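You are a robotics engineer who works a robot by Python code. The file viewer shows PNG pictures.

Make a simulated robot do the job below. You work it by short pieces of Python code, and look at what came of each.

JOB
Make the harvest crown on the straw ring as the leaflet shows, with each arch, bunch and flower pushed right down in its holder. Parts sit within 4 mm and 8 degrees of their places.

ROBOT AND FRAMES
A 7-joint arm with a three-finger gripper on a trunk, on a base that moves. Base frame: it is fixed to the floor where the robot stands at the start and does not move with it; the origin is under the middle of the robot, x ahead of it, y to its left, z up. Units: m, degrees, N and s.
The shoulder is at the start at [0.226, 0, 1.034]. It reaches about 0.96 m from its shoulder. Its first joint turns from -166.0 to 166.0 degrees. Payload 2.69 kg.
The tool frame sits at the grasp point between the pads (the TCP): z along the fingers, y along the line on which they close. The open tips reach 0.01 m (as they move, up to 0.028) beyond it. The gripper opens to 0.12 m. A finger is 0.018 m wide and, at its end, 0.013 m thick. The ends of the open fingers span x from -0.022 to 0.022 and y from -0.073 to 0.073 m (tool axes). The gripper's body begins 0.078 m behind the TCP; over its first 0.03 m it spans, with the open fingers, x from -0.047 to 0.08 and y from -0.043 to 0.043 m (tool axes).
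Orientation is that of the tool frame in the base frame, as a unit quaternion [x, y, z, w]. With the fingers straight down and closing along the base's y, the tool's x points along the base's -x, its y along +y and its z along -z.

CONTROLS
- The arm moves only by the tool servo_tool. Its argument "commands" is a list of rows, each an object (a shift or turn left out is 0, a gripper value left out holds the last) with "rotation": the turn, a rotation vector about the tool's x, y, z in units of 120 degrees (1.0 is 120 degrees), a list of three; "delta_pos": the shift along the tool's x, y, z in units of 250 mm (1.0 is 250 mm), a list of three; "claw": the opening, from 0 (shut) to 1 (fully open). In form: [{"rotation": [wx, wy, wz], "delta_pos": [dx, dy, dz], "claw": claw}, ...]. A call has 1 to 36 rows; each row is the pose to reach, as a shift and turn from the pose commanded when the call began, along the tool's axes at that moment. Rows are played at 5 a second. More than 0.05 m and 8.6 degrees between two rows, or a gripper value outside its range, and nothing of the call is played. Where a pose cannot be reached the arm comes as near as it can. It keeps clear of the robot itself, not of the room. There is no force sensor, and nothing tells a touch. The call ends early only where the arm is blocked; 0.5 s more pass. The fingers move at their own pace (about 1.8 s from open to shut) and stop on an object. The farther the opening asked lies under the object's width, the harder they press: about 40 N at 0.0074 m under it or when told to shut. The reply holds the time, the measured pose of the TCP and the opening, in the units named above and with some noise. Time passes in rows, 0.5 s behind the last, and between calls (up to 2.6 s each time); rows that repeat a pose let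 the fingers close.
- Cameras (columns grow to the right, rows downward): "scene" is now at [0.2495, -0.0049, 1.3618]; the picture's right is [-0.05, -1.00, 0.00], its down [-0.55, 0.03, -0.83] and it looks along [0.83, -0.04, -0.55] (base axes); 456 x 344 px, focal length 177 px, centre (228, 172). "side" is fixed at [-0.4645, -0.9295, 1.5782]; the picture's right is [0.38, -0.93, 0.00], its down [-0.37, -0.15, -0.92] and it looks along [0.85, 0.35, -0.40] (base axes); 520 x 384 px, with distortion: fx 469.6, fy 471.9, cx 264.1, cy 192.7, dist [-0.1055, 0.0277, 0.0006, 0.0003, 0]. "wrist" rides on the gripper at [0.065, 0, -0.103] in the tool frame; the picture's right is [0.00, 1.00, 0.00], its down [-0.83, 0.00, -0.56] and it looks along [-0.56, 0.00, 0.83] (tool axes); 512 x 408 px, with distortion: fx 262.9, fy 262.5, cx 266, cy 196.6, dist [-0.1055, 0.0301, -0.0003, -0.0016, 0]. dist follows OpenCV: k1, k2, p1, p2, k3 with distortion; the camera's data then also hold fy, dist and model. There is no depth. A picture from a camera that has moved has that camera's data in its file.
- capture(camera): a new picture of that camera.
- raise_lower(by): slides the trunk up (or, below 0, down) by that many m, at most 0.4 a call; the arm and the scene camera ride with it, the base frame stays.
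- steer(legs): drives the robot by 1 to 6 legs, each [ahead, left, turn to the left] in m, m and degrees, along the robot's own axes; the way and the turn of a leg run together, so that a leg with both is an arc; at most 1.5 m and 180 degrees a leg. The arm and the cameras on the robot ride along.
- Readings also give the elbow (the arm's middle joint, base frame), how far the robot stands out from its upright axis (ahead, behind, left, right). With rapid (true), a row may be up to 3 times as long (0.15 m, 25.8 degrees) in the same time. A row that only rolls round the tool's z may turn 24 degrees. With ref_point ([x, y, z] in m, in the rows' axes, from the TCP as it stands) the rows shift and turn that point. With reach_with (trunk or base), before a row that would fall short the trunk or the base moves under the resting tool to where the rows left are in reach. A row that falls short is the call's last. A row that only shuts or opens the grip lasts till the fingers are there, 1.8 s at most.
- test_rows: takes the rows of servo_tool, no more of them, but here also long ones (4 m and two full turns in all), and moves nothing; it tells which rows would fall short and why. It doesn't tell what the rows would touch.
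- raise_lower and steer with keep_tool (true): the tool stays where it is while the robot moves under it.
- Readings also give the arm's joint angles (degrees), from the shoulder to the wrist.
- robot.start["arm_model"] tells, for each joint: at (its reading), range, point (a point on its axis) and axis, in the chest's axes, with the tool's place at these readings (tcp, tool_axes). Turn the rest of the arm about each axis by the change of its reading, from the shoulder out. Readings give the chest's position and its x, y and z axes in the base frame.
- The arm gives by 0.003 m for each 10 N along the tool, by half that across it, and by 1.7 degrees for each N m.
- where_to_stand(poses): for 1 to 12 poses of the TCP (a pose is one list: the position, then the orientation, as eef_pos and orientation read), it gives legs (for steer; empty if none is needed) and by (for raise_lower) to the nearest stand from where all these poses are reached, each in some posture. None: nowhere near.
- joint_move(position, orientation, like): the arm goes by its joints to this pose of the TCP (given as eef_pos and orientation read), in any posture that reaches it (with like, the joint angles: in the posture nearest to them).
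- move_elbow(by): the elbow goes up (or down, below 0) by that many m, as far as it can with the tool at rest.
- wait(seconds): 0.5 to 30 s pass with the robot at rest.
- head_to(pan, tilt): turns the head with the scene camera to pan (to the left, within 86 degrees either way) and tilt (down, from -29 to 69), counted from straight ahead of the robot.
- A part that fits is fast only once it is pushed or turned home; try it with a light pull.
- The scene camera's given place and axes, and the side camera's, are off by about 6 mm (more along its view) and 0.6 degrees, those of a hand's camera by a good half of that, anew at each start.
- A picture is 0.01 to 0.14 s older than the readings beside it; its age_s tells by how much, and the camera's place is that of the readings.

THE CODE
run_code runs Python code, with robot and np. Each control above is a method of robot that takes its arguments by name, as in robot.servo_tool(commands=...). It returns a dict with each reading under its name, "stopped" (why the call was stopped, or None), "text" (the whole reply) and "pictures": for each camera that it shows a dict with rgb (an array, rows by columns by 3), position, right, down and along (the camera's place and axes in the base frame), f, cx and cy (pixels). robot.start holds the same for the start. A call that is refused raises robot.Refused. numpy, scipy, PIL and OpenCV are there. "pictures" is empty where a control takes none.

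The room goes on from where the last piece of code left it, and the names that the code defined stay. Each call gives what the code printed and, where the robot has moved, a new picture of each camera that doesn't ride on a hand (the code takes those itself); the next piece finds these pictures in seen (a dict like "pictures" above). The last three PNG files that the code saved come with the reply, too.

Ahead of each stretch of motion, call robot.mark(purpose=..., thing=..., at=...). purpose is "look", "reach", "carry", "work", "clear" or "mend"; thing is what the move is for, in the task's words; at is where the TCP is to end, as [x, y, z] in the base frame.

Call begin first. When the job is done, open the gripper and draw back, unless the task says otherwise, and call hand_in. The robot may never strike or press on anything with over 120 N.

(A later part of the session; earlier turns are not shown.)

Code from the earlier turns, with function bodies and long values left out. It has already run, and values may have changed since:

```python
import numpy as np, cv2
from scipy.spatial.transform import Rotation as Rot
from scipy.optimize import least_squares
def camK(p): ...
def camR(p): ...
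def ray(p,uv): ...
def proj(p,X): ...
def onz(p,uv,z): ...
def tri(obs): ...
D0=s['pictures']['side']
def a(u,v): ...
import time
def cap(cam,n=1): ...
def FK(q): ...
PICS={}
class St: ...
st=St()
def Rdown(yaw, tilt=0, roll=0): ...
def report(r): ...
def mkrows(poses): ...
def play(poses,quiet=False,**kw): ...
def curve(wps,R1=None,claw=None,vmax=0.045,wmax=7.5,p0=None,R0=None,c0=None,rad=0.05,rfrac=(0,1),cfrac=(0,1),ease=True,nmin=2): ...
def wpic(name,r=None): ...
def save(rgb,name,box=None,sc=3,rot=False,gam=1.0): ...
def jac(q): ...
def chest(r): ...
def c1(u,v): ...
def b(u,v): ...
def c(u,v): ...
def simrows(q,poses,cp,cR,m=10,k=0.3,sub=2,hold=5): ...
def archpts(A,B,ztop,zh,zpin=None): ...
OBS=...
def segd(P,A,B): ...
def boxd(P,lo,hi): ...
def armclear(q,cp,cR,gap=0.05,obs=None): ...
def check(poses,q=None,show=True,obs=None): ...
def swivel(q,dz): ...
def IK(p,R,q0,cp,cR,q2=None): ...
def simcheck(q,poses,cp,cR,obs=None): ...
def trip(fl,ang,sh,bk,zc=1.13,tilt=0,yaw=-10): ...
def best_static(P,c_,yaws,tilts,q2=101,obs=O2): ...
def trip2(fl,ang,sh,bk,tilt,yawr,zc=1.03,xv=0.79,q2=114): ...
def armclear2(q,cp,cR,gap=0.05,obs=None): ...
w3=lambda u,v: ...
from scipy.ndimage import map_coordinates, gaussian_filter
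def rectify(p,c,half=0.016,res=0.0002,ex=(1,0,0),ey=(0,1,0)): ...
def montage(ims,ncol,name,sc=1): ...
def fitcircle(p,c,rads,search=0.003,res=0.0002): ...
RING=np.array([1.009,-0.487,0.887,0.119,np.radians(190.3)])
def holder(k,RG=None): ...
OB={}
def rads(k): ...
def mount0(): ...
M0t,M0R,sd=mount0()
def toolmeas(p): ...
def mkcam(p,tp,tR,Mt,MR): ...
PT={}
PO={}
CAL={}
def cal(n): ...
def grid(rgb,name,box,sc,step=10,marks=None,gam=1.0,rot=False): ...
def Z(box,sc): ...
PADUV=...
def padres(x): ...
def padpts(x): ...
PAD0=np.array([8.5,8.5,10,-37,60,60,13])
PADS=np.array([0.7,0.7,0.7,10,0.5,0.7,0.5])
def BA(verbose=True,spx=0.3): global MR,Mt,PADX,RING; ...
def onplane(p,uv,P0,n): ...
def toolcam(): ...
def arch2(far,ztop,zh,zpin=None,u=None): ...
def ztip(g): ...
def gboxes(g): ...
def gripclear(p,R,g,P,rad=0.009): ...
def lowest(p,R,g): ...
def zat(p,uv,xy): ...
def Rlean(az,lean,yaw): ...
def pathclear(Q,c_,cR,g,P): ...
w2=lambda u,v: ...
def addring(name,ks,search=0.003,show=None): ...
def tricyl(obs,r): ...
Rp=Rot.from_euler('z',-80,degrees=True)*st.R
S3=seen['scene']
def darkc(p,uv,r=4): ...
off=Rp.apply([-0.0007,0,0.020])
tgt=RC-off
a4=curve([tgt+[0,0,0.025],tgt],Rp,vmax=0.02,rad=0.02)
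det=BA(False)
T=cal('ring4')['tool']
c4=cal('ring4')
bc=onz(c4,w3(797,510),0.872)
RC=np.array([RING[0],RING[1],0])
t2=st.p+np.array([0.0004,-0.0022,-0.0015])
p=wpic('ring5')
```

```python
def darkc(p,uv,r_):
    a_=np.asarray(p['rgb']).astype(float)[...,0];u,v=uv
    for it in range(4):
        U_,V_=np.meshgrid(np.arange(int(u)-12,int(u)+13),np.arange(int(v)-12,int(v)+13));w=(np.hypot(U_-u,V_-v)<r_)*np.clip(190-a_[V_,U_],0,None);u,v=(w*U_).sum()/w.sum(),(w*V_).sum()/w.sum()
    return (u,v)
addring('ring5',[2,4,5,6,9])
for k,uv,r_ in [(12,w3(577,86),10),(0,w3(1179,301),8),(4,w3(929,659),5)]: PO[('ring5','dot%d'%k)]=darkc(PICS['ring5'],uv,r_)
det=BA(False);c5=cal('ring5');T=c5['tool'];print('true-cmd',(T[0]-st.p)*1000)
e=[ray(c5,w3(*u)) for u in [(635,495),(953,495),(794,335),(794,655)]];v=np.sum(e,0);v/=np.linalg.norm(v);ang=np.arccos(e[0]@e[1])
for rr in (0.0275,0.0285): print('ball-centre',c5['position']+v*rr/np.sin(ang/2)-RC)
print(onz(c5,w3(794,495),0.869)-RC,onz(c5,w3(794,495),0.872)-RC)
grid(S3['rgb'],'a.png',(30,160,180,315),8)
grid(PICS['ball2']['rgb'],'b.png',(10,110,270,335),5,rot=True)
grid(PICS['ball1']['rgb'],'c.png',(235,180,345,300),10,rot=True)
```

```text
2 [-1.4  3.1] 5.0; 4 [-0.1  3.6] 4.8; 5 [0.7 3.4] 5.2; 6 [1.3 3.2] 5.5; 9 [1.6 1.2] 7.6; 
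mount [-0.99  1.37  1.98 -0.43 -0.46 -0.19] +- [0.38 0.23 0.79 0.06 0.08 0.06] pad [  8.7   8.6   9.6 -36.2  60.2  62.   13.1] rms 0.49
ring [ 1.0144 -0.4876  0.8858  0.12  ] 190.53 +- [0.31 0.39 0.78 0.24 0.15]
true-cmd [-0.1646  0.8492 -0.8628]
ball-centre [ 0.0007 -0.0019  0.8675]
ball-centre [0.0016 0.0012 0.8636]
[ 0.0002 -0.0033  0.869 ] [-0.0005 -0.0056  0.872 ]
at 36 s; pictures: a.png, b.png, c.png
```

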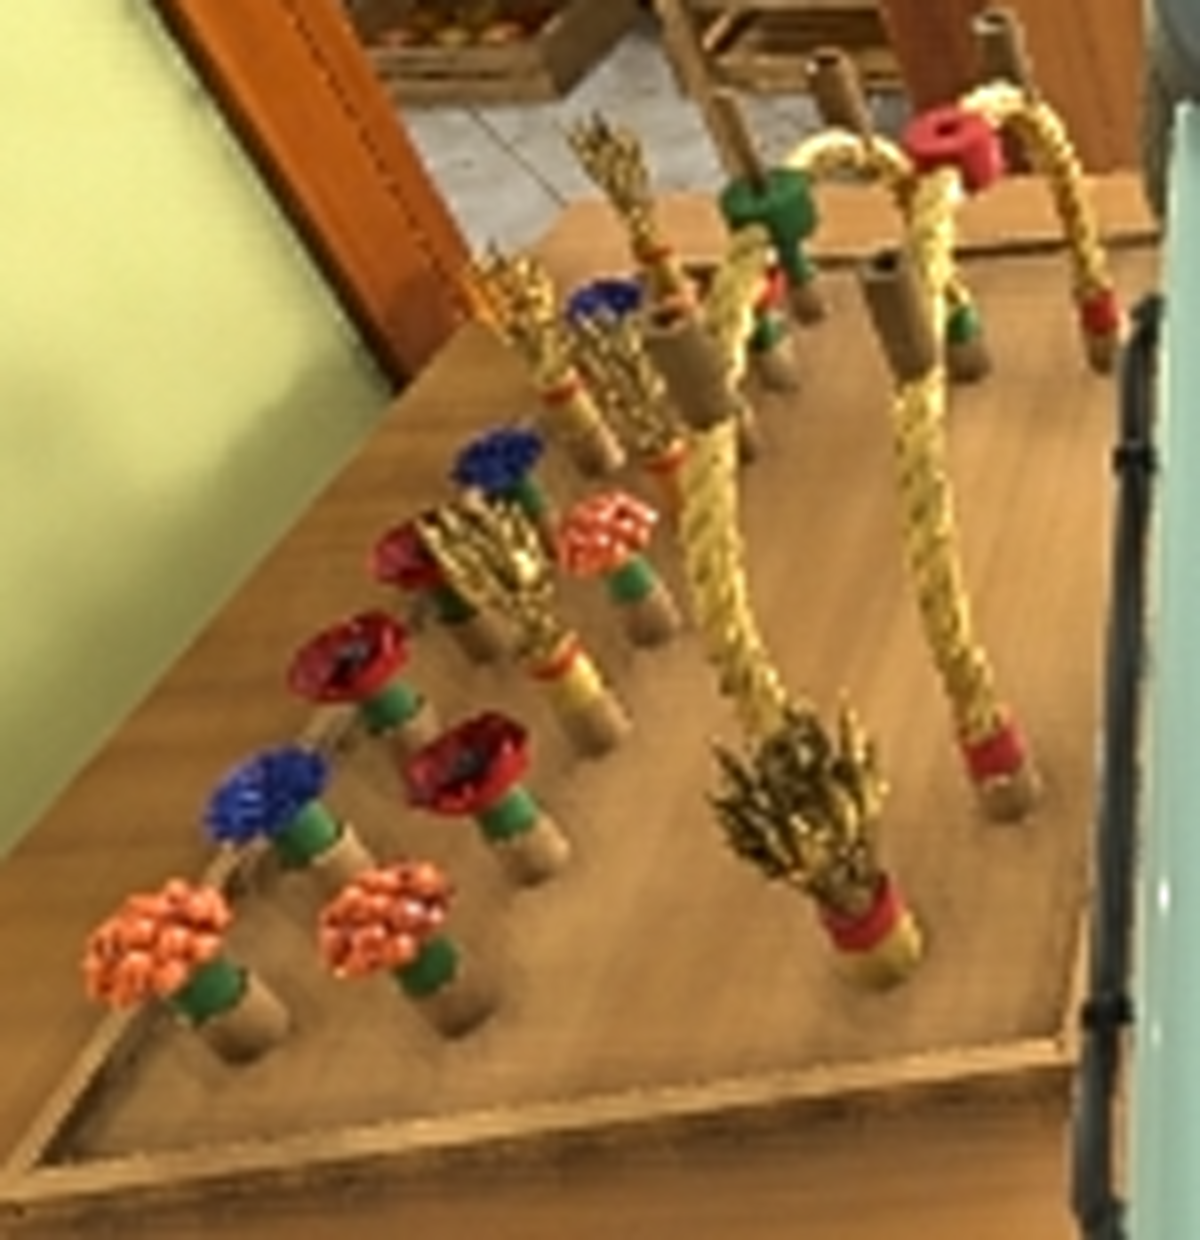

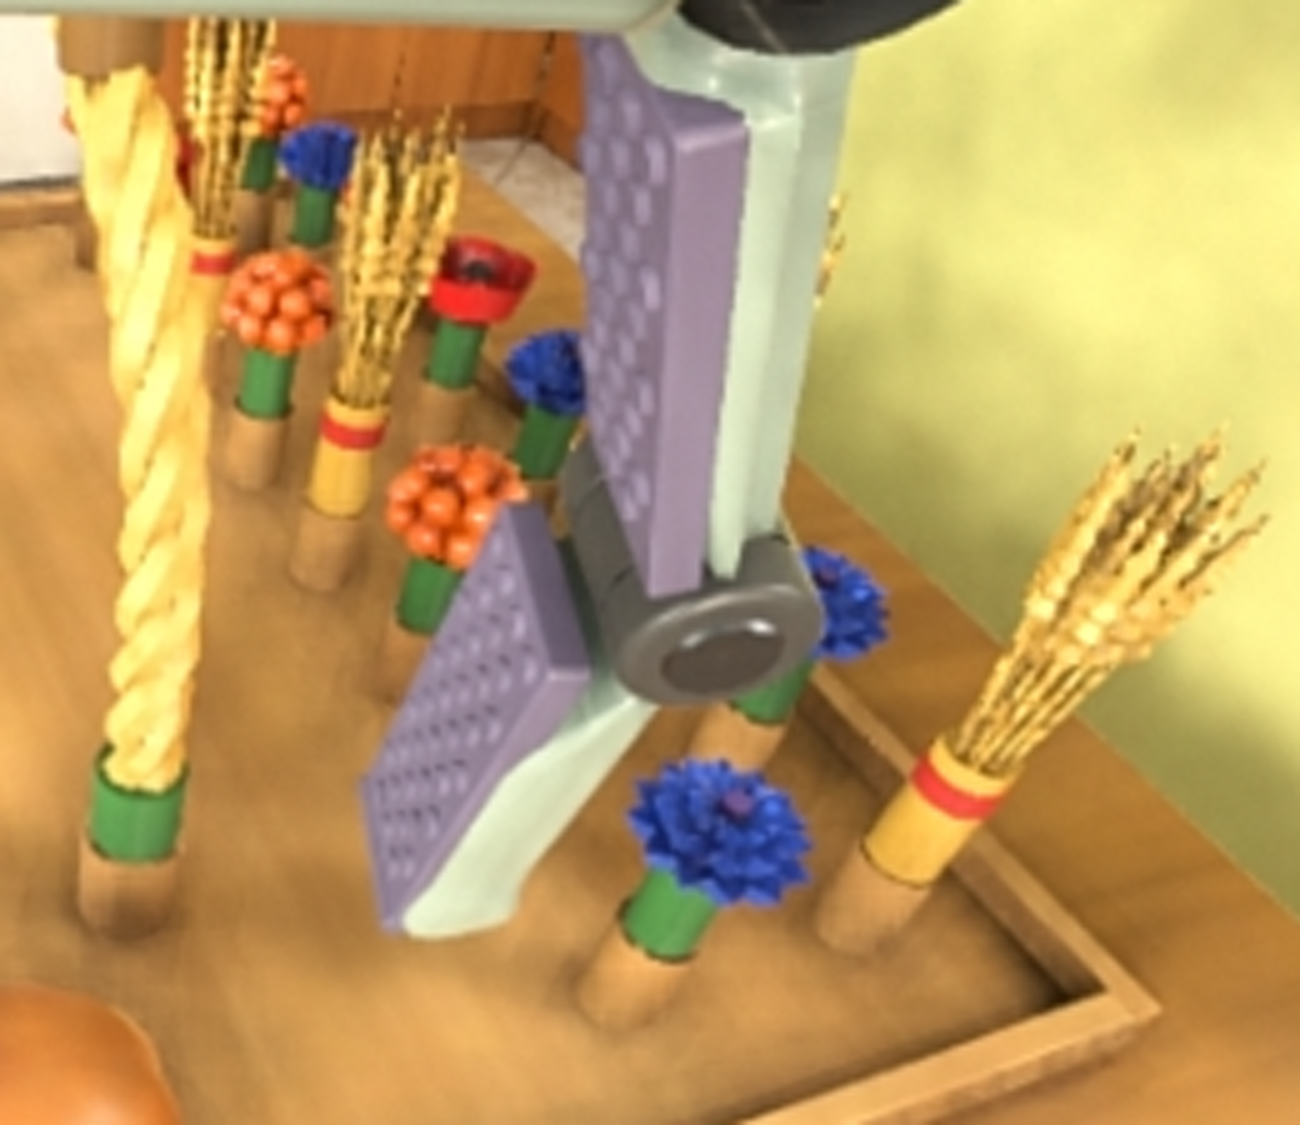

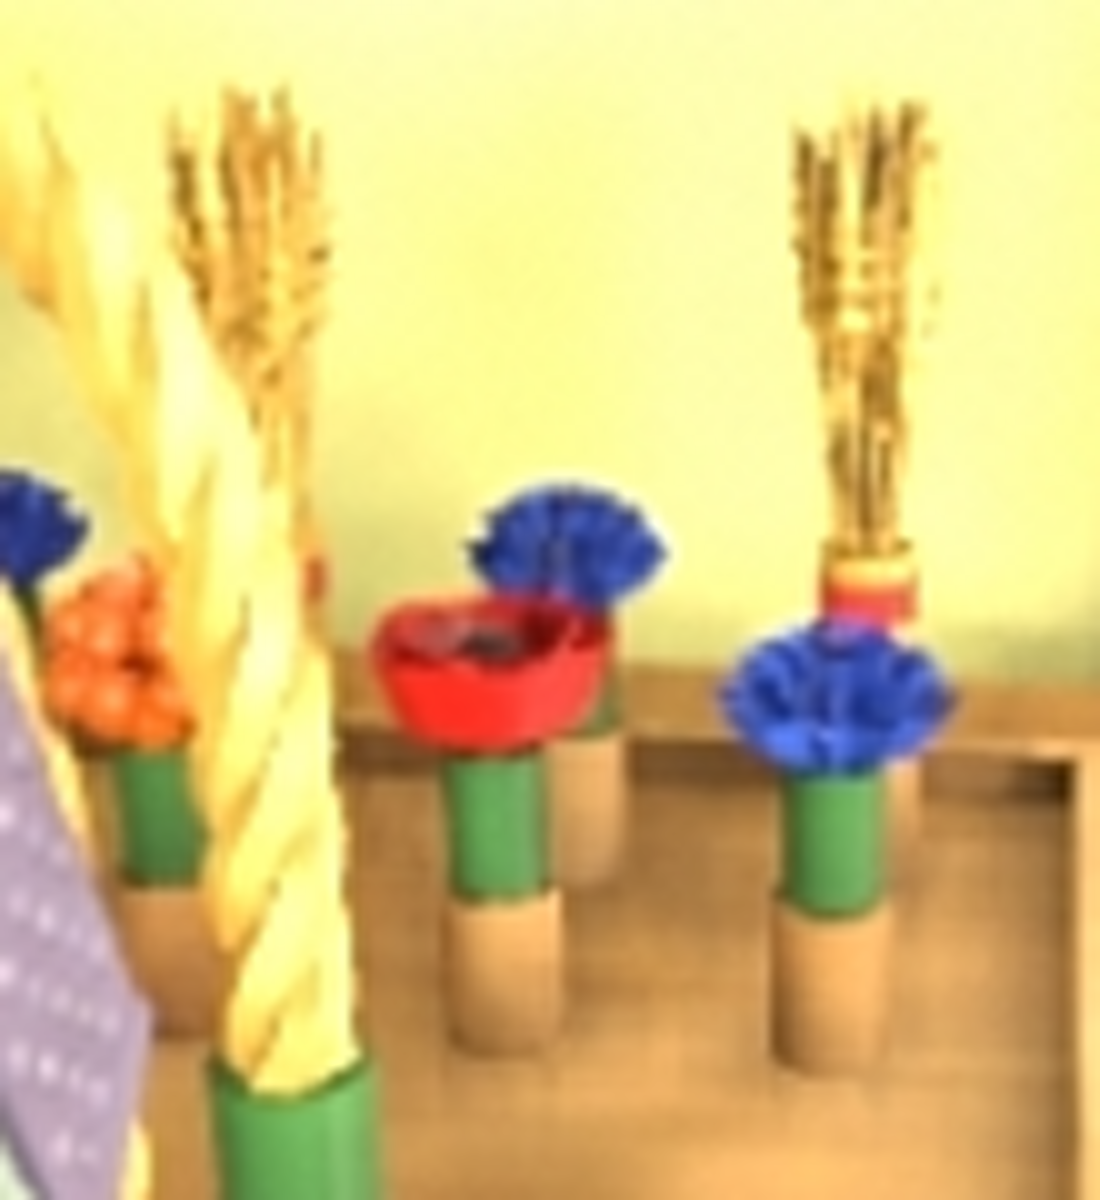

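```python
def ZR(box,sc): return lambda u,v:(box[2]-(u+0.5)/sc-0.5,box[3]-(v+0.5)/sc-0.5)
zb=ZR((10,110,270,335),5);zc_=ZR((235,180,345,300),10);zp=Z((0,60),8)
GO=[('ball2',0,7,zb(652,957)),('ball2',1,7,zb(890,882)),('ball2',1,6,zb(757,721)),('ball2',0,5,zb(418,633)),('ball2',0,4,zb(334,517)),('ball2',0,3,zb(262,418)),('ball2',1,4,zb(535,479)),('ball2',1,3,zb(447,389)),('ball2',1,1,zb(311,246)),('ball2',1,0,zb(256,190)),
('ball1',0,7,zc_(833,918)),('ball1',0,6,zc_(500,903)),('ball1',0,5,zc_(168,885)),('ball1',1,6,zc_(592,738)),('ball1',0,1,w3(1330,650)),('ball1',0,0,w3(1408,655)),('pass1',0,6,zp(268,1112)),('ball3',0,7,w3(197,672)),('ball3',0,4,w3(546,938))]
GRID=np.array([0.835,0.07,0.872,-9.1,0.05,0.0,0.06])
def slot(row,i,G=None):
    G=GRID if G is None else G;a_=np.radians(G[3]);u=np.array([np.cos(a_),np.sin(a_),0]);v=np.array([-u[1],u[0],0])
    return G[:3]+u*(i*G[4]+row*G[5])+v*row*G[6]
def nearpt(cm,X,r):
    d=np.r_[cm['position'][:2]-X[:2],0];return X+r*d/np.linalg.norm(d)
def gres(G): return np.ravel([proj(cal(n),nearpt(cal(n),slot(rw,i,G),0.0078))-uv for n,rw,i,uv in GO])
o=least_squares(gres,GRID,x_scale=[1e-3]*3+[0.1]+[1e-3]*3,loss='soft_l1');GRID=o.x;print(GRID,o.fun.reshape(-1,2).round(1).tolist())
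def prof(n,X,uv):
    cm=cal(n);d=np.r_[X[:2]-cm['position'][:2],0];d/=np.linalg.norm(d);P=onplane(cm,uv,X,d);return round(float((P-X)@np.array([-d[1],d[0],0])),4),round(float(P[2]),4)
print('poppy',[prof('ball1',slot(0,6),zc_(*u)) for u in [(370,650),(612,635),(405,715),(585,712),(443,800),(547,800),(445,950),(562,950)]])
print('blue',[prof('ball1',slot(0,7),zc_(*u)) for u in [(720,697),(955,700),(780,820),(886,820),(838,635)]])
print('wheat',[prof('ball1',slot(1,7),zc_(*u)) for u in [(795,130),(935,130),(860,95),(803,320),(908,320),(835,520),(900,520),(822,555),(914,555)]])
print('rowan',[prof('ball2',slot(0,3),zb(*u)) for u in [(222,300),(335,300),(280,247),(277,354)]])
print('wheat',[prof('ball2',slot(0,4),zb(*u)) for u in [(360,135),(462,125),(400,115),(342,270),(432,280),(335,395),(385,395),(328,412),(390,412)]])
```

```text
[ 0.8401  0.0806  0.8726 -9.3913  0.0505  0.0013  0.0652] [[0.8, 0.5], [-0.9, 0.1], [0.8, -0.2], [-0.5, 0.1], [-0.0, 0.6], [0.1, 0.4], [0.2, -0.4], [-0.3, -0.1], [-0.1, -0.1], [-0.0, -0.0], [-0.4, 0.5], [-0.1, 0.6], [-0.8, 0.4], [1.0, 0.1], [0.1, 0.4], [-0.4, -0.2], [0.7, 1.5], [-0.3, -1.0], [0.8, -0.6]]
poppy [(0.0171, 0.9087), (-0.0176, 0.9097), (0.0127, 0.8986), (-0.0134, 0.898), (0.0079, 0.8851), (-0.0074, 0.8844), (0.0089, 0.8606), (-0.0088, 0.8597)]
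blue [(0.0172, 0.9027), (-0.0163, 0.9028), (0.0085, 0.8838), (-0.0069, 0.884), (0.0005, 0.9122)]
wheat [(0.0145, 0.9717), (-0.007, 0.972), (0.0046, 0.9771), (0.013, 0.9423), (-0.0037, 0.9425), (0.0074, 0.9095), (-0.0032, 0.9097), (0.0095, 0.9035), (-0.0057, 0.9038)]
rowan [(0.0166, 0.9049), (-0.0154, 0.9096), (0.0024, 0.9235), (-0.0016, 0.8897)]
wheat [(0.0126, 0.974), (-0.0094, 0.9797), (0.0046, 0.9799), (0.0109, 0.9401), (-0.0109, 0.9414), (0.0065, 0.9048), (-0.0062, 0.9076), (0.0074, 0.8993), (-0.0084, 0.9028)]
at 36 s; pictures: none, as the robot has not moved
```

```python
YT=GRID[3];TU=np.array([np.cos(np.radians(YT)),np.sin(np.radians(YT)),0]);TV=np.array([-TU[1],TU[0],0]);UP=np.array([0,0,1.])
KIND={(0,0):'rowan',(0,1):'poppy',(0,2):'wheat',(0,3):'rowan',(0,4):'wheat',(0,5):'rowan',(0,6):'poppy',(0,7):'blue',(1,0):'rowan',(1,1):'blue',(1,2):'poppy',(1,3):'poppy',(1,4):'blue',(1,5):'wheat',(1,6):'blue',(1,7):'wheat'}
ONTRAY=set(KIND);ONRING={}
print('sheaf',tricyl([(cal('pass1'),w2(442,553)),(cal('ball2'),w3(952,855)),(cal('carry1'),w2(922,607))],0.011),zat(cal('ball1'),w3(1530,700),[0.817,-0.055]),zat(S3,(30+790/8,160+760/8),[0.808,-0.059]),zat(D0,b(325,305),[0.808,-0.059]))
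SHEAF=np.array([0.819,-0.054,0.0])
def partpts(X,kind):
    th=np.linspace(0,2*np.pi,10,endpoint=False);cir=np.c_[np.cos(th),np.sin(th),0*th]
    pr={'poppy':[(0.009,0.036),(0.003,0.02)],'rowan':[(0.008,0.034),(0.0,0.043),(0.003,0.02)],'blue':[(0.009,0.032),(0.003,0.02)],'wheat':[(0.0,0.015),(0.0,0.035),(0.002,0.055),(0.004,0.075),(0.005,0.099)]}[kind]
    return np.vstack([X+r_*cir+[0,0,z] for r_,z in pr])
def obstacles(skip=None):
    P=[OBS[k] for k in('red','green','leaf') if k in OBS]
    P+=[partpts(slot(*s_),KIND[s_]) for s_ in ONTRAY if s_!=skip]+[partpts(holder(k),kd) for k,kd in ONRING.items() if k!=skip]
    if SHEAF is not None:
        th=np.linspace(0,2*np.pi,12,endpoint=False);P+=[SHEAF+np.c_[r_*np.cos(th),r_*np.sin(th),z+0*th] for r_,z in[(0.018,0.957),(0.014,0.93),(0.005,0.9)]]
    return np.vstack(P)
def gboxes(g):
    zt=ztip(g);B={}
    for nm,sg,hx in(('s',-1,0.009),('d',1,0.022)):
        def bx(y0,y1,z0,z1): return ([-hx,min(sg*y0,sg*y1),z0],[hx,max(sg*y0,sg*y1),z1])
        B[nm+'tip']=bx(g/2,g/2+0.013,zt-0.025,zt);B[nm+'mid']=bx(g/2,g/2+0.018,zt-0.046,zt-0.025);B[nm+'kn']=bx(g/2+0.005,g/2+0.022,zt-0.058,zt-0.041)
        B[nm+'lk']=bx(min(g/2,0.02),max(g/2+0.02,0.04),-0.08,zt-0.055)
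    B['body']=([-0.047,-0.043,-0.15],[0.047,0.043,-0.078]);B['cam']=([0.04,-0.022,-0.15],[0.086,0.022,-0.09])
    return B
def vet(poses,skip=None,held=None,q=None,show=True):
    cp,cR=chest(st.r);q=st.r['joint angles'] if q is None else q;P=obstacles(skip)
    Q=simrows(q,poses,cp,cR,m=8,k=1);best={}
    for i,qq in enumerate(Q):
        pp,R,cl=poses[min(i,len(poses)-1)];d,el=armclear2(qq,cp,cR,cl*0.12,{'a':P});d={k:d[k] for k in('upper','elbow','fore','wrist')}
        gc=gripclear(pp,R,cl*0.12,P,0.008);k=min(gc,key=gc.get);dd={'arm':(min(d.values()),min(d,key=d.get)),'grip':(gc[k],k)}
        if held is not None:
            H=pp+R.apply(held[:,:3]);dd['held']=((np.linalg.norm(P[None]-H[:,None],axis=2)-held[:,3:4]).min()-0.008,'')
        for k,v in dd.items():
            if k not in best or v[0]<best[k][0]: best[k]=(round(float(v[0]),3),v[1],i)
    if show: print('rows',len(poses),best,'q end',Q[-1].round(0),'elbow',el.round(2),'q2max %.0f q4 %.0f..%.0f q6min %.0f q7 %.0f..%.0f'%(Q[:,1].max(),Q[:,3].min(),Q[:,3].max(),Q[:,5].min(),Q[:,6].min(),Q[:,6].max()))
    return best,Q[-1]
TILT=12
RT=Rdown(YT,TILT)
def grasp_tcp(X,R,dz=0.0345,tool=(0,0,0.016)): return np.array(X)+[0,0,dz]-R.apply(tool)
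sl=(0,1);g1=grasp_tcp(slot(*sl),RT);pre=g1+[0,0,0.075]
a1=curve([st.p+[0,0,0.11],[0.80,-0.24,1.03],[0.79,-0.03,1.03],pre],RT,claw=0.40,rad=[0.07,0.15,0.08],rfrac=(0.1,0.75),cfrac=(0.2,0.6));b_,q1=vet(a1,sl)
vet(curve([g1],p0=pre,R0=RT,c0=0.4),sl,q=q1);print(robot.test_rows(commands=mkrows(a1))['text'])
```

```text
sheaf (array([ 0.8168, -0.0522,  0.8632]), array([-1.5, 11.1,  0.9, -5. , -2.5, -5. ])) [ 0.8639 -0.0117  0.93  ] [ 0.8079 -0.0589  0.9637] [ 0.8138 -0.0676  0.972 ]
rows 19 {'arm': (0.082, 'elbow', 4), 'grip': (0.023, 'dtip', 18)} q end [-102.   91.   61.  105.  -97. -105.   -9.] elbow [0.53 0.15 1.06] q2max 117 q4 71..134 q6min -108 q7 -141..-9
rows 2 {'arm': (0.051, 'wrist', 1), 'grip': (0.011, 'dtip', 1)} q end [-105.   84.   68.  110.  -90. -101.   -9.] elbow [0.51 0.15 1.01] q2max 88 q4 108..110 q6min -103 q7 -9..-9
every row is in reach
at 36 s; pictures: scene, side
```

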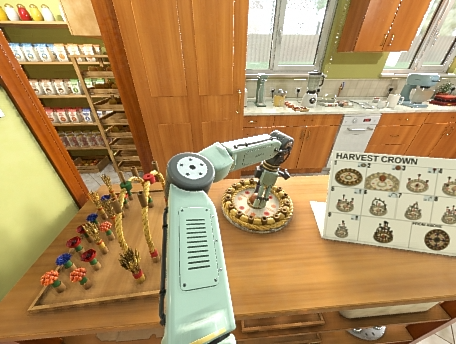

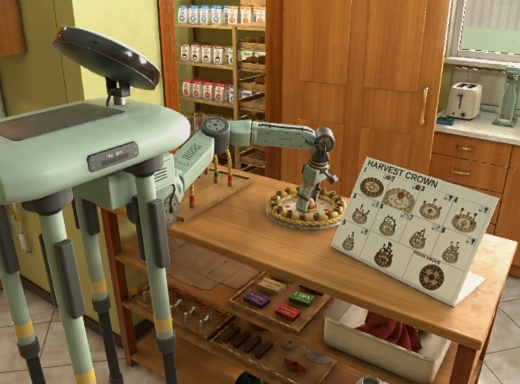

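```python
robot.mark(purpose='reach',thing='red flower (poppy) 1',at=[float(x) for x in g1])
r=play(a1);p=wpic('p1pre')
def cyl(X,prof_,n=24,axis=None):
    th=np.linspace(0,2*np.pi,n,endpoint=False);Rm=np.eye(3) if axis is None else Rot.align_vectors([axis],[[0,0,1]])[0].as_matrix()
    return np.vstack([X+np.c_[r_*np.cos(th),r_*np.sin(th),z+0*th]@Rm.T for r_,z in prof_])
cm=cal('p1pre')
grid(p['rgb'],'a.png',(130,10,400,330),4.5,marks=[proj(cm,cyl(slot(0,1),[(0.0077,0),(0.0175,0.0365)])),proj(cm,cyl(slot(0,0),[(0.0077,0)])),proj(cm,cyl(slot(0,2),[(0.0077,0)]))],rot=True)
save(p['rgb'],'b.png',None,2,rot=True)
```

```text
t 41.1 stop None eef [0.8876, 0.0711, 0.9992] err mm [ 0.9 -1.8  1.5] rot [-0.14  0.38  0.03] gap 0.0487 
   q [-105.6, 99.7, 68.4, 104.7, -104.1, -96.3, -7.4] elbow [0.506, 0.1462, 1.1095] chest [0.3894, -0.184, 1.0359]
at 41 s; pictures: scene, side, a.png, b.png
```

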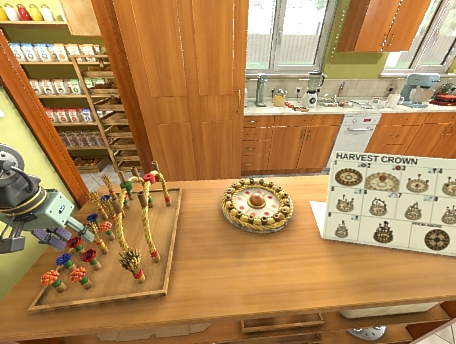

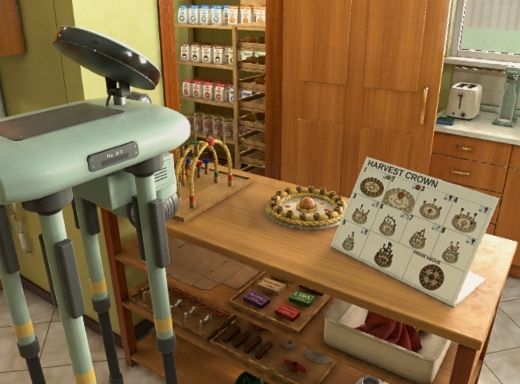

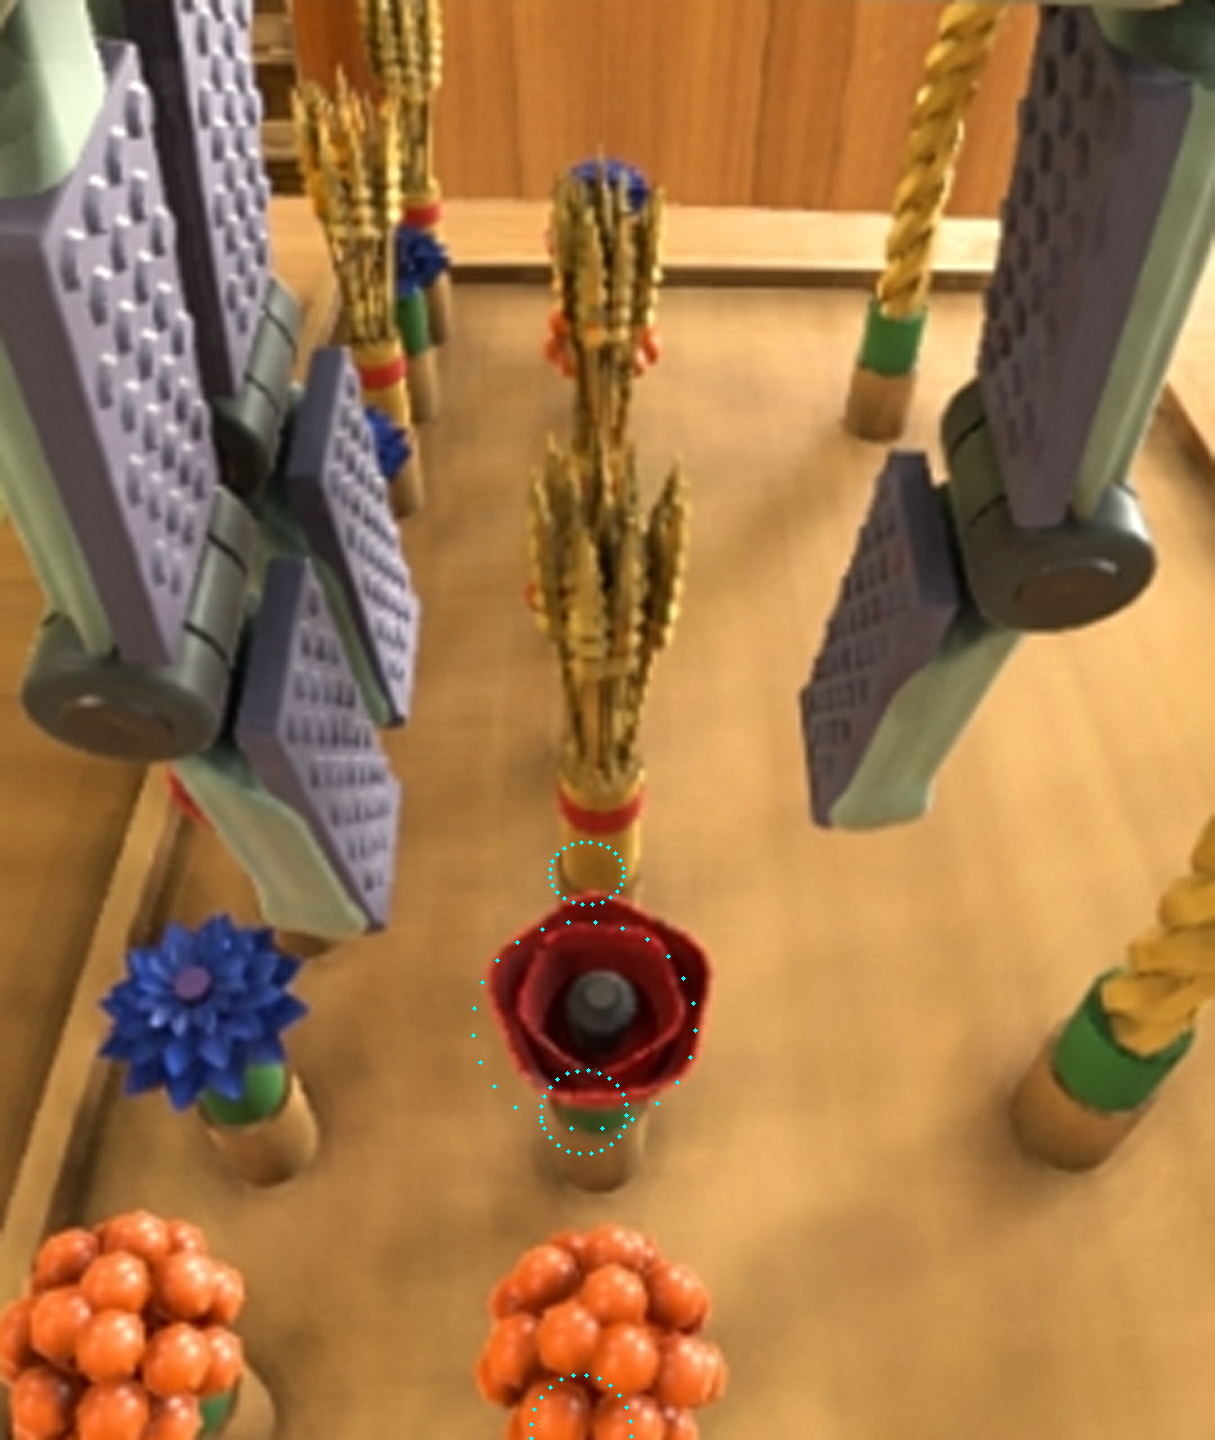

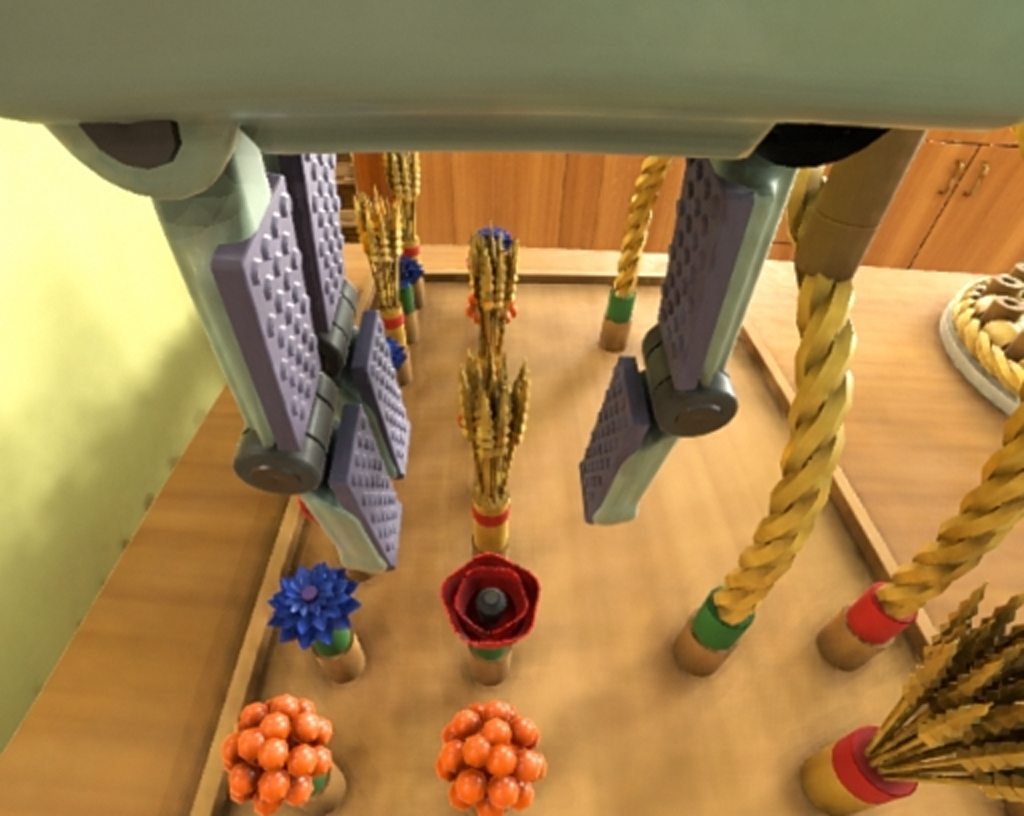

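```python
grid(p['rgb'],'a.png',(0,0,420,150),3.8,rot=True)
grid(p['rgb'],'b.png',(180,130,330,280),8,rot=True)
```

```text
at 41 s; pictures: a.png, b.png
```

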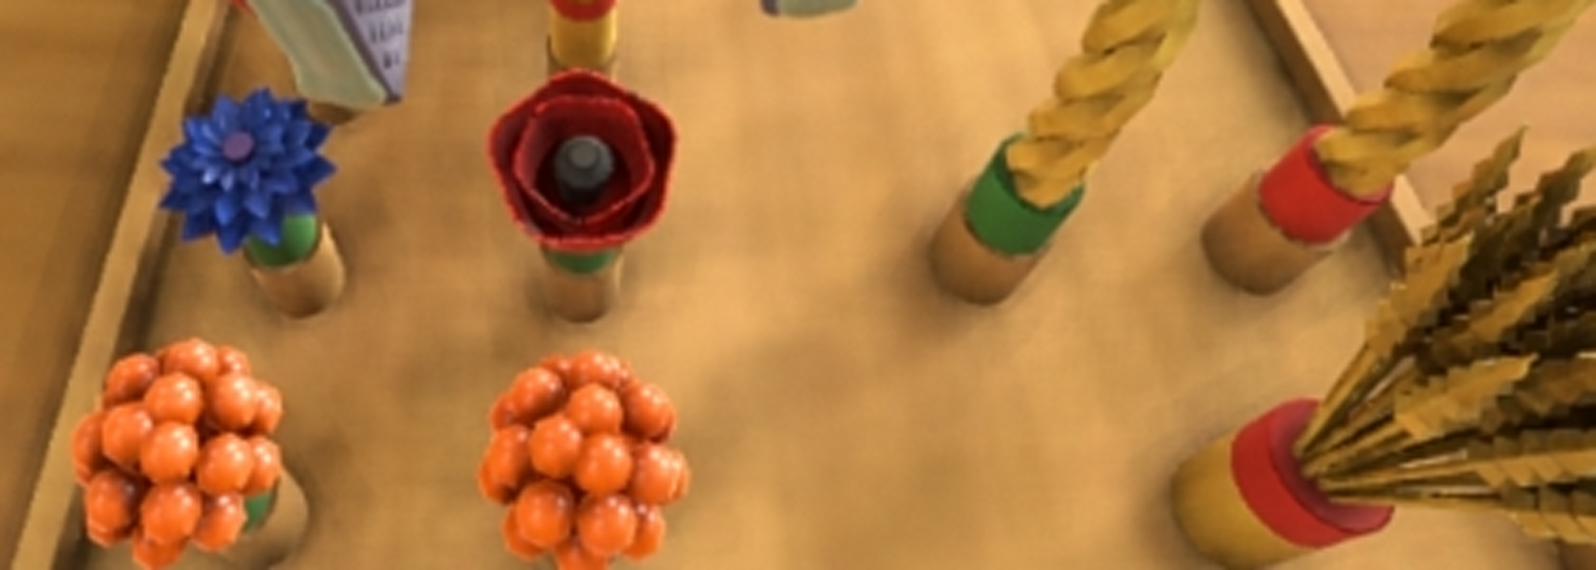

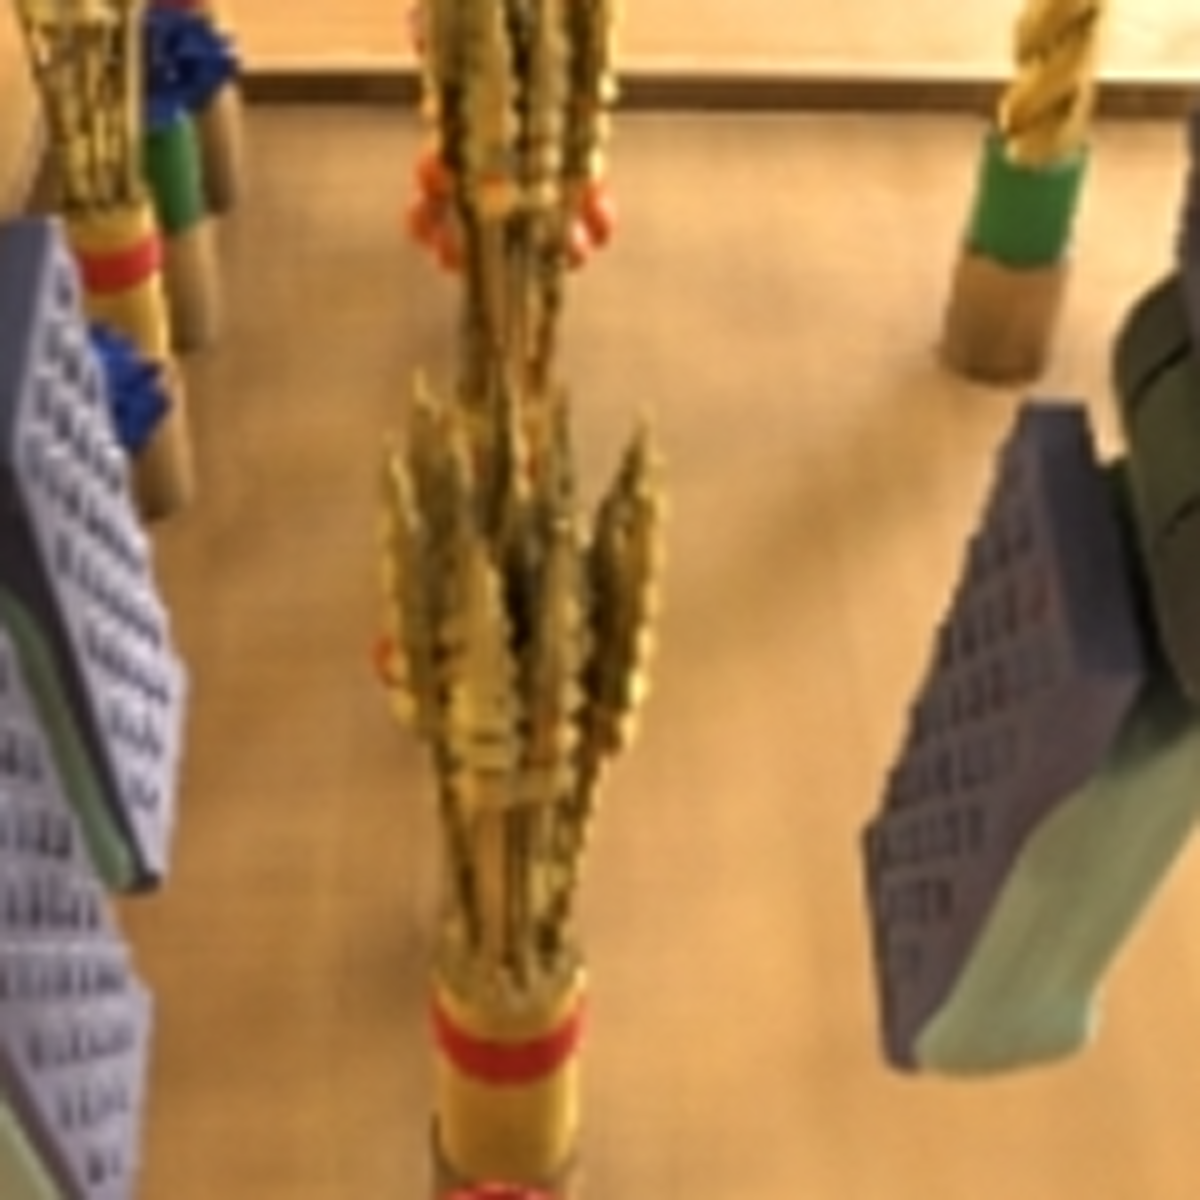

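```python
def scoreimg(p,kind):
    a_=np.asarray(p['rgb']).astype(np.float32)+8;R_,G_,B_=a_[...,0],a_[...,1],a_[...,2]
    return {'green':(G_-R_)/(G_+R_)*2,'red':1-G_/R_,'blue':(B_-R_)/(B_+R_),'dark':-np.log(R_+G_+B_),'lum':np.log(R_+G_+B_)}[kind]
def edgefit(S,outline,x0,scale,search=4.0,thr=0.04,iters=4,prior=None):
    # outline(x)-> uv (n,2), outward normals (n,2); S high inside
    x=np.array(x0,float);t=np.arange(-search,search+1e-9,0.25)
    for it in range(iters):
        uv,nr=outline(x);P=uv[:,None]+t[None,:,None]*nr[:,None]
        prof_=map_coordinates(S,[P[...,1],P[...,0]],order=3,mode='nearest');gr=-np.gradient(gaussian_filter(prof_,(0,2)),0.25,axis=1)
        j=np.argmax(gr*np.exp(-0.5*(t/search)**2),1);st_=gr[np.arange(len(j)),j];ok=(st_>thr)&(j>0)&(j<len(t)-1)&(uv[:,1]>1)&(uv[:,0]>1)&(uv[:,0]<510)
        j=np.clip(j,1,len(t)-2);ar=np.arange(len(j));den=gr[ar,j-1]-2*gr[ar,j]+gr[ar,j+1];dt=t[j]+0.25*np.clip(0.5*(gr[ar,j-1]-gr[ar,j+1])/np.where(abs(den)<1e-9,-1e-9,den),-1,1)
        E=uv+dt[:,None]*nr
        if ok.sum()<4: return x,E[ok],np.inf
        def f(y):
            e=(((outline(y*scale+x0)[0]-E)*nr).sum(1))[ok]/0.5
            return e if prior is None else np.r_[e,y*scale/prior]
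        o=least_squares(f,(x-x0)/scale,loss='cauchy');x=o.x*scale+x0
    return x,E[ok],float(np.median(abs(o.fun[:ok.sum()]))*0.5)
def arc_outline(cm,X,r_,span=75,n=21,axis=UP):
    d=cm['position']-X;d=d-axis*(d@axis);d/=np.linalg.norm(d);e=np.cross(axis,d);th=np.radians(np.linspace(-span,span,n))
    D=np.cos(th)[:,None]*d+np.sin(th)[:,None]*e;uv=proj(cm,X+r_*D);tg=proj(cm,X+r_*(D+0.01*np.cross(axis,D)))-uv
    nr=np.c_[tg[:,1],-tg[:,0]];nr/=np.linalg.norm(nr,axis=1)[:,None];nr*=np.sign(((uv-proj(cm,X))*nr).sum(1))[:,None];return uv,nr
def side_outline(cm,X,r_,h0,h1,n=8,axis=UP):
    d=cm['position']-X;d=d-axis*(d@axis);L=np.linalg.norm(d);d/=L;e=np.cross(axis,d);c_=r_/L;uvs=[];nrs=[]
    for sg in(-1,1):
        D=c_*d+sg*np.sqrt(1-c_*c_)*e;P=X+r_*D+np.linspace(h0,h1,n)[:,None]*axis;uv=proj(cm,P);tg=proj(cm,P+0.001*axis)-uv
        nr=np.c_[tg[:,1],-tg[:,0]];nr/=np.linalg.norm(nr,axis=1)[:,None];nr*=np.sign(((proj(cm,P+0.001*D)-uv)*nr).sum(1))[:,None];uvs.append(uv);nrs.append(nr)
    return np.vstack(uvs),np.vstack(nrs)
def cat(*os): return np.vstack([o[0] for o in os]),np.vstack([o[1] for o in os])
def footfit(name,X,r_,col='green',uv0=None,h1=0.005,search=3.0):
    cm=cal(name);X=np.array(X,float)
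    if uv0 is not None:
        P=onz(cm,uv0,X[2]);d=np.r_[cm['position'][:2]-P[:2],0];X=P-r_*d/np.linalg.norm(d)
    ol=lambda x:cat(arc_outline(cm,np.r_[x,X[2]],r_),side_outline(cm,np.r_[x,X[2]],r_,0.001,h1,4))
    x,E,med=edgefit(scoreimg(cm,col),ol,X[:2],1e-3,search=search)
    return np.r_[x,X[2]],E,med
za=ZR((0,0,420,150),3.8);zb2=ZR((180,130,330,280),8);zq=Z((220,20),8);zr_=Z((220,60),6)
GS=[g_ for g_ in GO if KIND[(g_[1],g_[2])]!='wheat']+[('p1pre',0,1,za(581,275)),('p1pre',1,1,za(278,267)),('p1pre',1,6,zb2(180,235)),('ball3',0,6,w3(345,790))]
GOB={};ims=[]
def crop(p,uv,E,h=22,sc=4):
    u,v=int(np.clip(uv[0],h,512-h)),int(np.clip(uv[1],h,408-h));return grid(p['rgb'],None,(u-h,v-h,u+h,v+h),sc,marks=[E],rot=True)
for n,rw,i,uv in GS[:-1]:
    X,E,med=footfit(n,slot(rw,i),0.0077,uv0=uv,h1=0.004);GOB[(n,(rw,i))]=proj(cal(n),X);ims.append(crop(PICS[n],uv,E));print(n,rw,i,((X-slot(rw,i))*1000).round(1)[:2],round(med,2),end=' | ')
LEG={'gF':np.array([1.1182,-0.0624,0.872]),'rF':np.array([1.1079,-0.1335,0.872]),'gN':np.array([0.882,-0.024,0.872]),'rN':np.array([0.871,-0.094,0.872])}
for n,k,uv in [('ball2','gF',zq(192,1138)),('pass1','gF',zp(735,1008)),('ball1','gF',zr_(570,686)),('ball3','gF',w3(706,743)),('p1pre','gF',zb2(1015,270)),('ball2','rF',zq(705,1013)),('pass1','rF',zp(1110,902)),('p1pre','gN',za(1000,255)),('p1pre','rN',za(1280,228)),('ball1','gN',w3(1460,561)),('ball2','gN',w3(876,817)),('pass1','gN',w2(372,561))]:
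    X,E,med=footfit(n,LEG[k],0.0095,'green' if k[0]=='g' else 'red',uv0=uv,h1=0.010);PO[(n,k)]=proj(cal(n),X);PT.setdefault(k,X);ims.append(crop(PICS[n],uv,E));print(n,k,X,round(med,2),end=' | ')
montage(ims,8,'a.png')
```

```text
ball2 0 7 [-1.2  0.6] 0.16 | ball2 1 6 [-2.7  0.7] 0.1 | ball2 0 5 [-0.7  1.2] 0.39 | ball2 0 3 [-0.7  0.3] 0.14 | ball2 1 4 [-2.7  2.7] 0.37 | ball2 1 3 [-3.   1.6] 0.23 | ball2 1 1 [-3.6  0.8] 0.26 | ball2 1 0 [-3.7  0. ] 0.19 | ball1 0 7 [-0.9  1.2] 0.27 | ball1 0 6 [-0.3  1.1] 0.21 | ball1 0 5 [0.2 1.4] 0.45 | ball1 1 6 [-2.3 -2.5] 0.22 | ball1 0 1 [-0.3  1.4] 0.25 | ball1 0 0 [-0.1  1.8] 0.17 | pass1 0 6 [-0.4 -0. ] 0.33 | ball3 0 7 [-1.2  1.1] 0.28 | p1pre 0 1 [ 3.5 -3.4] 0.19 | p1pre 1 1 [ 2.3 -2.9] 0.19 | p1pre 1 6 [ 2.2 -3.4] 0.36 | ball2 gF [ 1.1172 -0.0618  0.872 ] 0.25 | pass1 gF [ 1.1178 -0.0615  0.872 ] 0.27 | ball1 gF [ 1.1187 -0.0611  0.872 ] 0.14 | ball3 gF [ 1.1164 -0.0614  0.872 ] 0.18 | p1pre gF [ 1.1218 -0.0647  0.872 ] 0.32 | ball2 rF [ 1.1068 -0.1318  0.872 ] 0.18 | pass1 rF [ 1.1074 -0.1323  0.872 ] 0.16 | p1pre gN [ 0.8831 -0.0258  0.872 ] 0.25 | p1pre rN [ 0.8711 -0.095   0.872 ] 0.3 | ball1 gN [ 0.8791 -0.0221  0.872 ] 0.15 | ball2 gN [ 0.8778 -0.0232  0.872 ] 0.24 | pass1 gN [ 0.8798 -0.022   0.872 ] 0.27 |
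at 41 s; pictures: a.png
```

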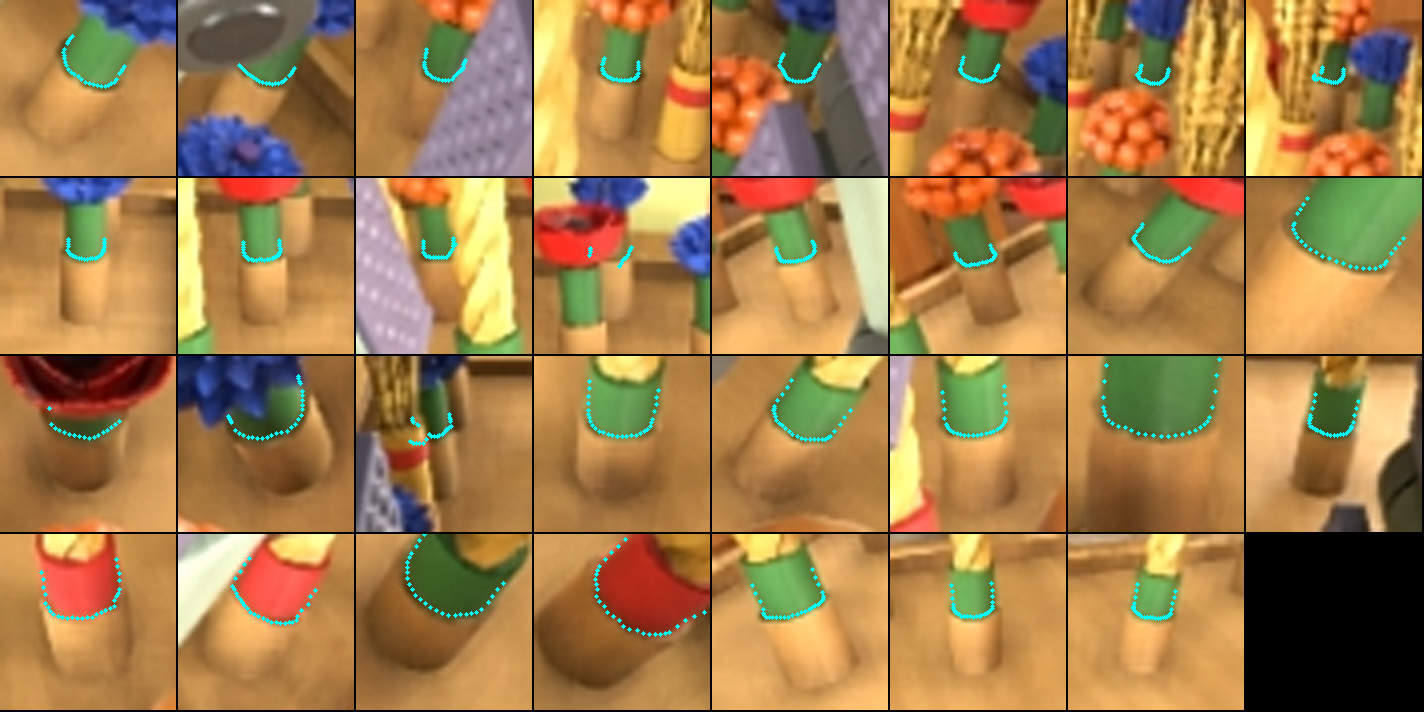

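```python
for k in [('ball1',(1,6)),('p1pre',(1,6))]: GOB.pop(k,None)
from scipy.sparse import lil_matrix
def BA(verbose=True,spx=0.3,sp=0.7,sr=0.1,last=100):
    global RING,Mt,MR,PADX,GRID
    names=[n for n in PICS if n in {n for n,k in OB}|{n for n,k in PO}|{n for n,k in GOB}];pn=sorted({k for n,k in PO})
    meas={n:toolmeas(PICS[n]) for n in names}
    byk={n:[k for (m,k) in OB if m==n] for n in names};byp={n:[k for (m,k) in PO if m==n] for n in names};byg={n:[k for (m,k) in GOB if m==n] for n in names}
    NG=25;o_=NG+6*len(names)
    def unpack(x):
        Mt_=M0t+x[:3]*1e-3;MR_=M0R*Rot.from_rotvec(np.radians(x[3:6]));RG=RING+x[6:11]*np.array([1e-3]*4+[1e-2]);G=GRID+x[11:18]*np.array([1e-3]*3+[1]+[1e-3]*3)
        T={n:(meas[n][0]+x[NG+6*i:NG+3+6*i]*1e-3,Rot.from_rotvec(np.radians(x[NG+3+6*i:NG+6+6*i]))*meas[n][1]) for i,n in enumerate(names)}
        P={k:PT[k]+x[o_+3*i:o_+3*i+3]*1e-3 for i,k in enumerate(pn)}
        return Mt_,MR_,RG,G,T,P
    def res(x,detail=False):
        Mt_,MR_,RG,G,T,P=unpack(x);out=[x[:3]/2.5,x[3:6]/0.35,x[18:25]/PADS,[(P[k][2]-G[2])/0.001 for k in LEG if k in P]];det={}
        e=(proj(mkcam(PICS['leaf1'],np.zeros(3),Rot.identity(),Mt_,MR_),padpts(PAD0+x[18:25]))-PADUV)/0.7;out.append(e.ravel());det['pad']=e
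        for i,n in enumerate(names):
            out+=[x[NG+6*i:NG+3+6*i]/sp,x[NG+3+6*i:NG+6+6*i]/sr]
            cm=mkcam(PICS[n],*T[n],Mt_,MR_);e=[]
            if byk[n]: e.append((proj(cm,holder(byk[n],RG))-np.array([OB[(n,k)] for k in byk[n]]))/spx)
            if byp[n]: e.append((proj(cm,np.array([P[k] for k in byp[n]]))-np.array([PO[(n,k)] for k in byp[n]]))/0.5)
            if byg[n]: e.append((proj(cm,np.array([slot(*k,G) for k in byg[n]]))-np.array([GOB[(n,k)] for k in byg[n]]))/0.6)
            e=np.vstack(e);out.append(e.ravel());det[n]=e
        return det if detail else np.concatenate(out)
    o=least_squares(res,np.zeros(o_+3*len(pn)),loss='soft_l1',f_scale=2.0,max_nfev=12)
    det=res(o.x,True);Mt,MR,RG,G,T,P=unpack(o.x);RING=RG;GRID=G;PT.update(P);PADX=PAD0+o.x[18:25]
    C=np.linalg.pinv(o.jac.T@o.jac);sg=np.sqrt(np.diag(C))
    for i,n in enumerate(names):
        CAL[n]=mkcam(PICS[n],*T[n],Mt,MR);CAL[n]['tool']=T[n]
        if verbose and i>=len(names)-last: print(n,'rms %.2f'%np.sqrt(np.mean(det[n]**2)),'true-cmd mm',((T[n][0]-PICS[n]['cmd'][0])*1000).round(1),'deg',np.degrees((T[n][1]*Rot.from_quat(PICS[n]['cmd'][1]).inv()).as_rotvec()).round(2),'true-read',o.x[NG+6*i:NG+6+6*i].round(2))
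    print('mount',o.x[:6].round(2),'+-',sg[:6].round(2),'pad',PADX.round(1),'rms %.2f'%np.sqrt(np.mean(det['pad']**2)));print('ring',RING[:4],np.degrees(RING[4]).round(2),'+-',sg[6:11].round(2),'\ngrid',GRID,sg[11:18].round(2))
    return det
t0=time.time();det=BA();print(time.time()-t0,{k:PT[k] for k in LEG});print(det['p1pre'].round(1))
```

```text
ring1 rms 0.28 true-cmd mm [ 1.1 -0.9  1.9] deg [-0.07  0.11  0.04] true-read [ 0.86  0.49  0.15  0.05 -0.07  0.01]
ring1b rms 0.40 true-cmd mm [-0.1 -1.1  1.9] deg [0.07 0.   0.14] true-read [-0.08  0.81  0.59  0.06 -0.06  0.05]
ring2 rms 0.64 true-cmd mm [ 0.7 -0.5  2.4] deg [-0.18 -0.02 -0.04] true-read [-0.74  0.31 -0.25 -0.06 -0.01 -0.01]
ball1 rms 0.52 true-cmd mm [-0.3  0.2  1.2] deg [0.09 0.11 0.26] true-read [ 0.12  0.24  0.3   0.02 -0.02 -0.03]
pass1 rms 0.37 true-cmd mm [-0.5  0.8  0.4] deg [-0.23 -0.16  0.15] true-read [ 0.44 -0.65  0.93 -0.05 -0.01 -0.03]
ball2 rms 0.64 true-cmd mm [-1.1  1.  -1. ] deg [-0.17 -0.16  0.18] true-read [-0.7   0.32 -0.36 -0.02 -0.02  0.02]
ball3 rms 0.25 true-cmd mm [ 0.8  2.  -0.1] deg [ 0.16 -0.06  0.11] true-read [-0.03 -0.65  0.28 -0.01 -0.01  0.  ]
carry1 rms 0.57 true-cmd mm [-0.6  0.9  0.4] deg [-0.07 -0.12  0.26] true-read [-0.25 -0.52 -0.47 -0.01 -0.02 -0.04]
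ring3 rms 0.69 true-cmd mm [-0.5  0.3 -0.3] deg [-0.13 -0.09 -0.3 ] true-read [ 0.21 -0.25 -0.53  0.01 -0.09  0.01]
ring4 rms 0.38 true-cmd mm [-0.9  1.2  0.8] deg [-0.15  0.03 -0.26] true-read [ 0.12  0.18  0.28 -0.02 -0.06  0.02]
ring5 rms 0.40 true-cmd mm [-0.1  0.8 -0.8] deg [-0.06  0.16 -0.17] true-read [ 0.17 -0.5  -1.   -0.03 -0.04  0.03]
p1pre rms 0.21 true-cmd mm [ 0.8 -2.   1. ] deg [-0.13  0.38  0.04] true-read [-0.13  0.21  0.04  0.01  0.01  0.  ]
mount [-1.03  1.42  1.97 -0.41 -0.48 -0.18] +- [0.35 0.2  0.75 0.06 0.07 0.06] pad [  8.7   8.6   9.7 -36.2  60.2  62.   13.1] rms 0.49
ring [ 1.0145 -0.4876  0.8858  0.12  ] 190.51 +- [0.31 0.37 0.77 0.23 0.13] 
grid [ 0.8437  0.0774  0.8738 -9.1668  0.0499 -0.0001  0.0648] [0.81 0.84 0.87 0.18 0.14 0.54 0.56]
12.644133567810059 {'gF': array([ 1.1188, -0.0633,  0.8737]), 'rF': array([ 1.1079, -0.1326,  0.873 ]), 'gN': array([ 0.8822, -0.0248,  0.8736]), 'rN': array([ 0.8703, -0.0933,  0.8738])}
[[-0.1 -0.1]
 [-0.2 -0. ]
 [ 0.  -0. ]
 [ 0.4  0.3]
 [ 0.1 -0.3]]
at 41 s; pictures: none, as the robot has not moved
```

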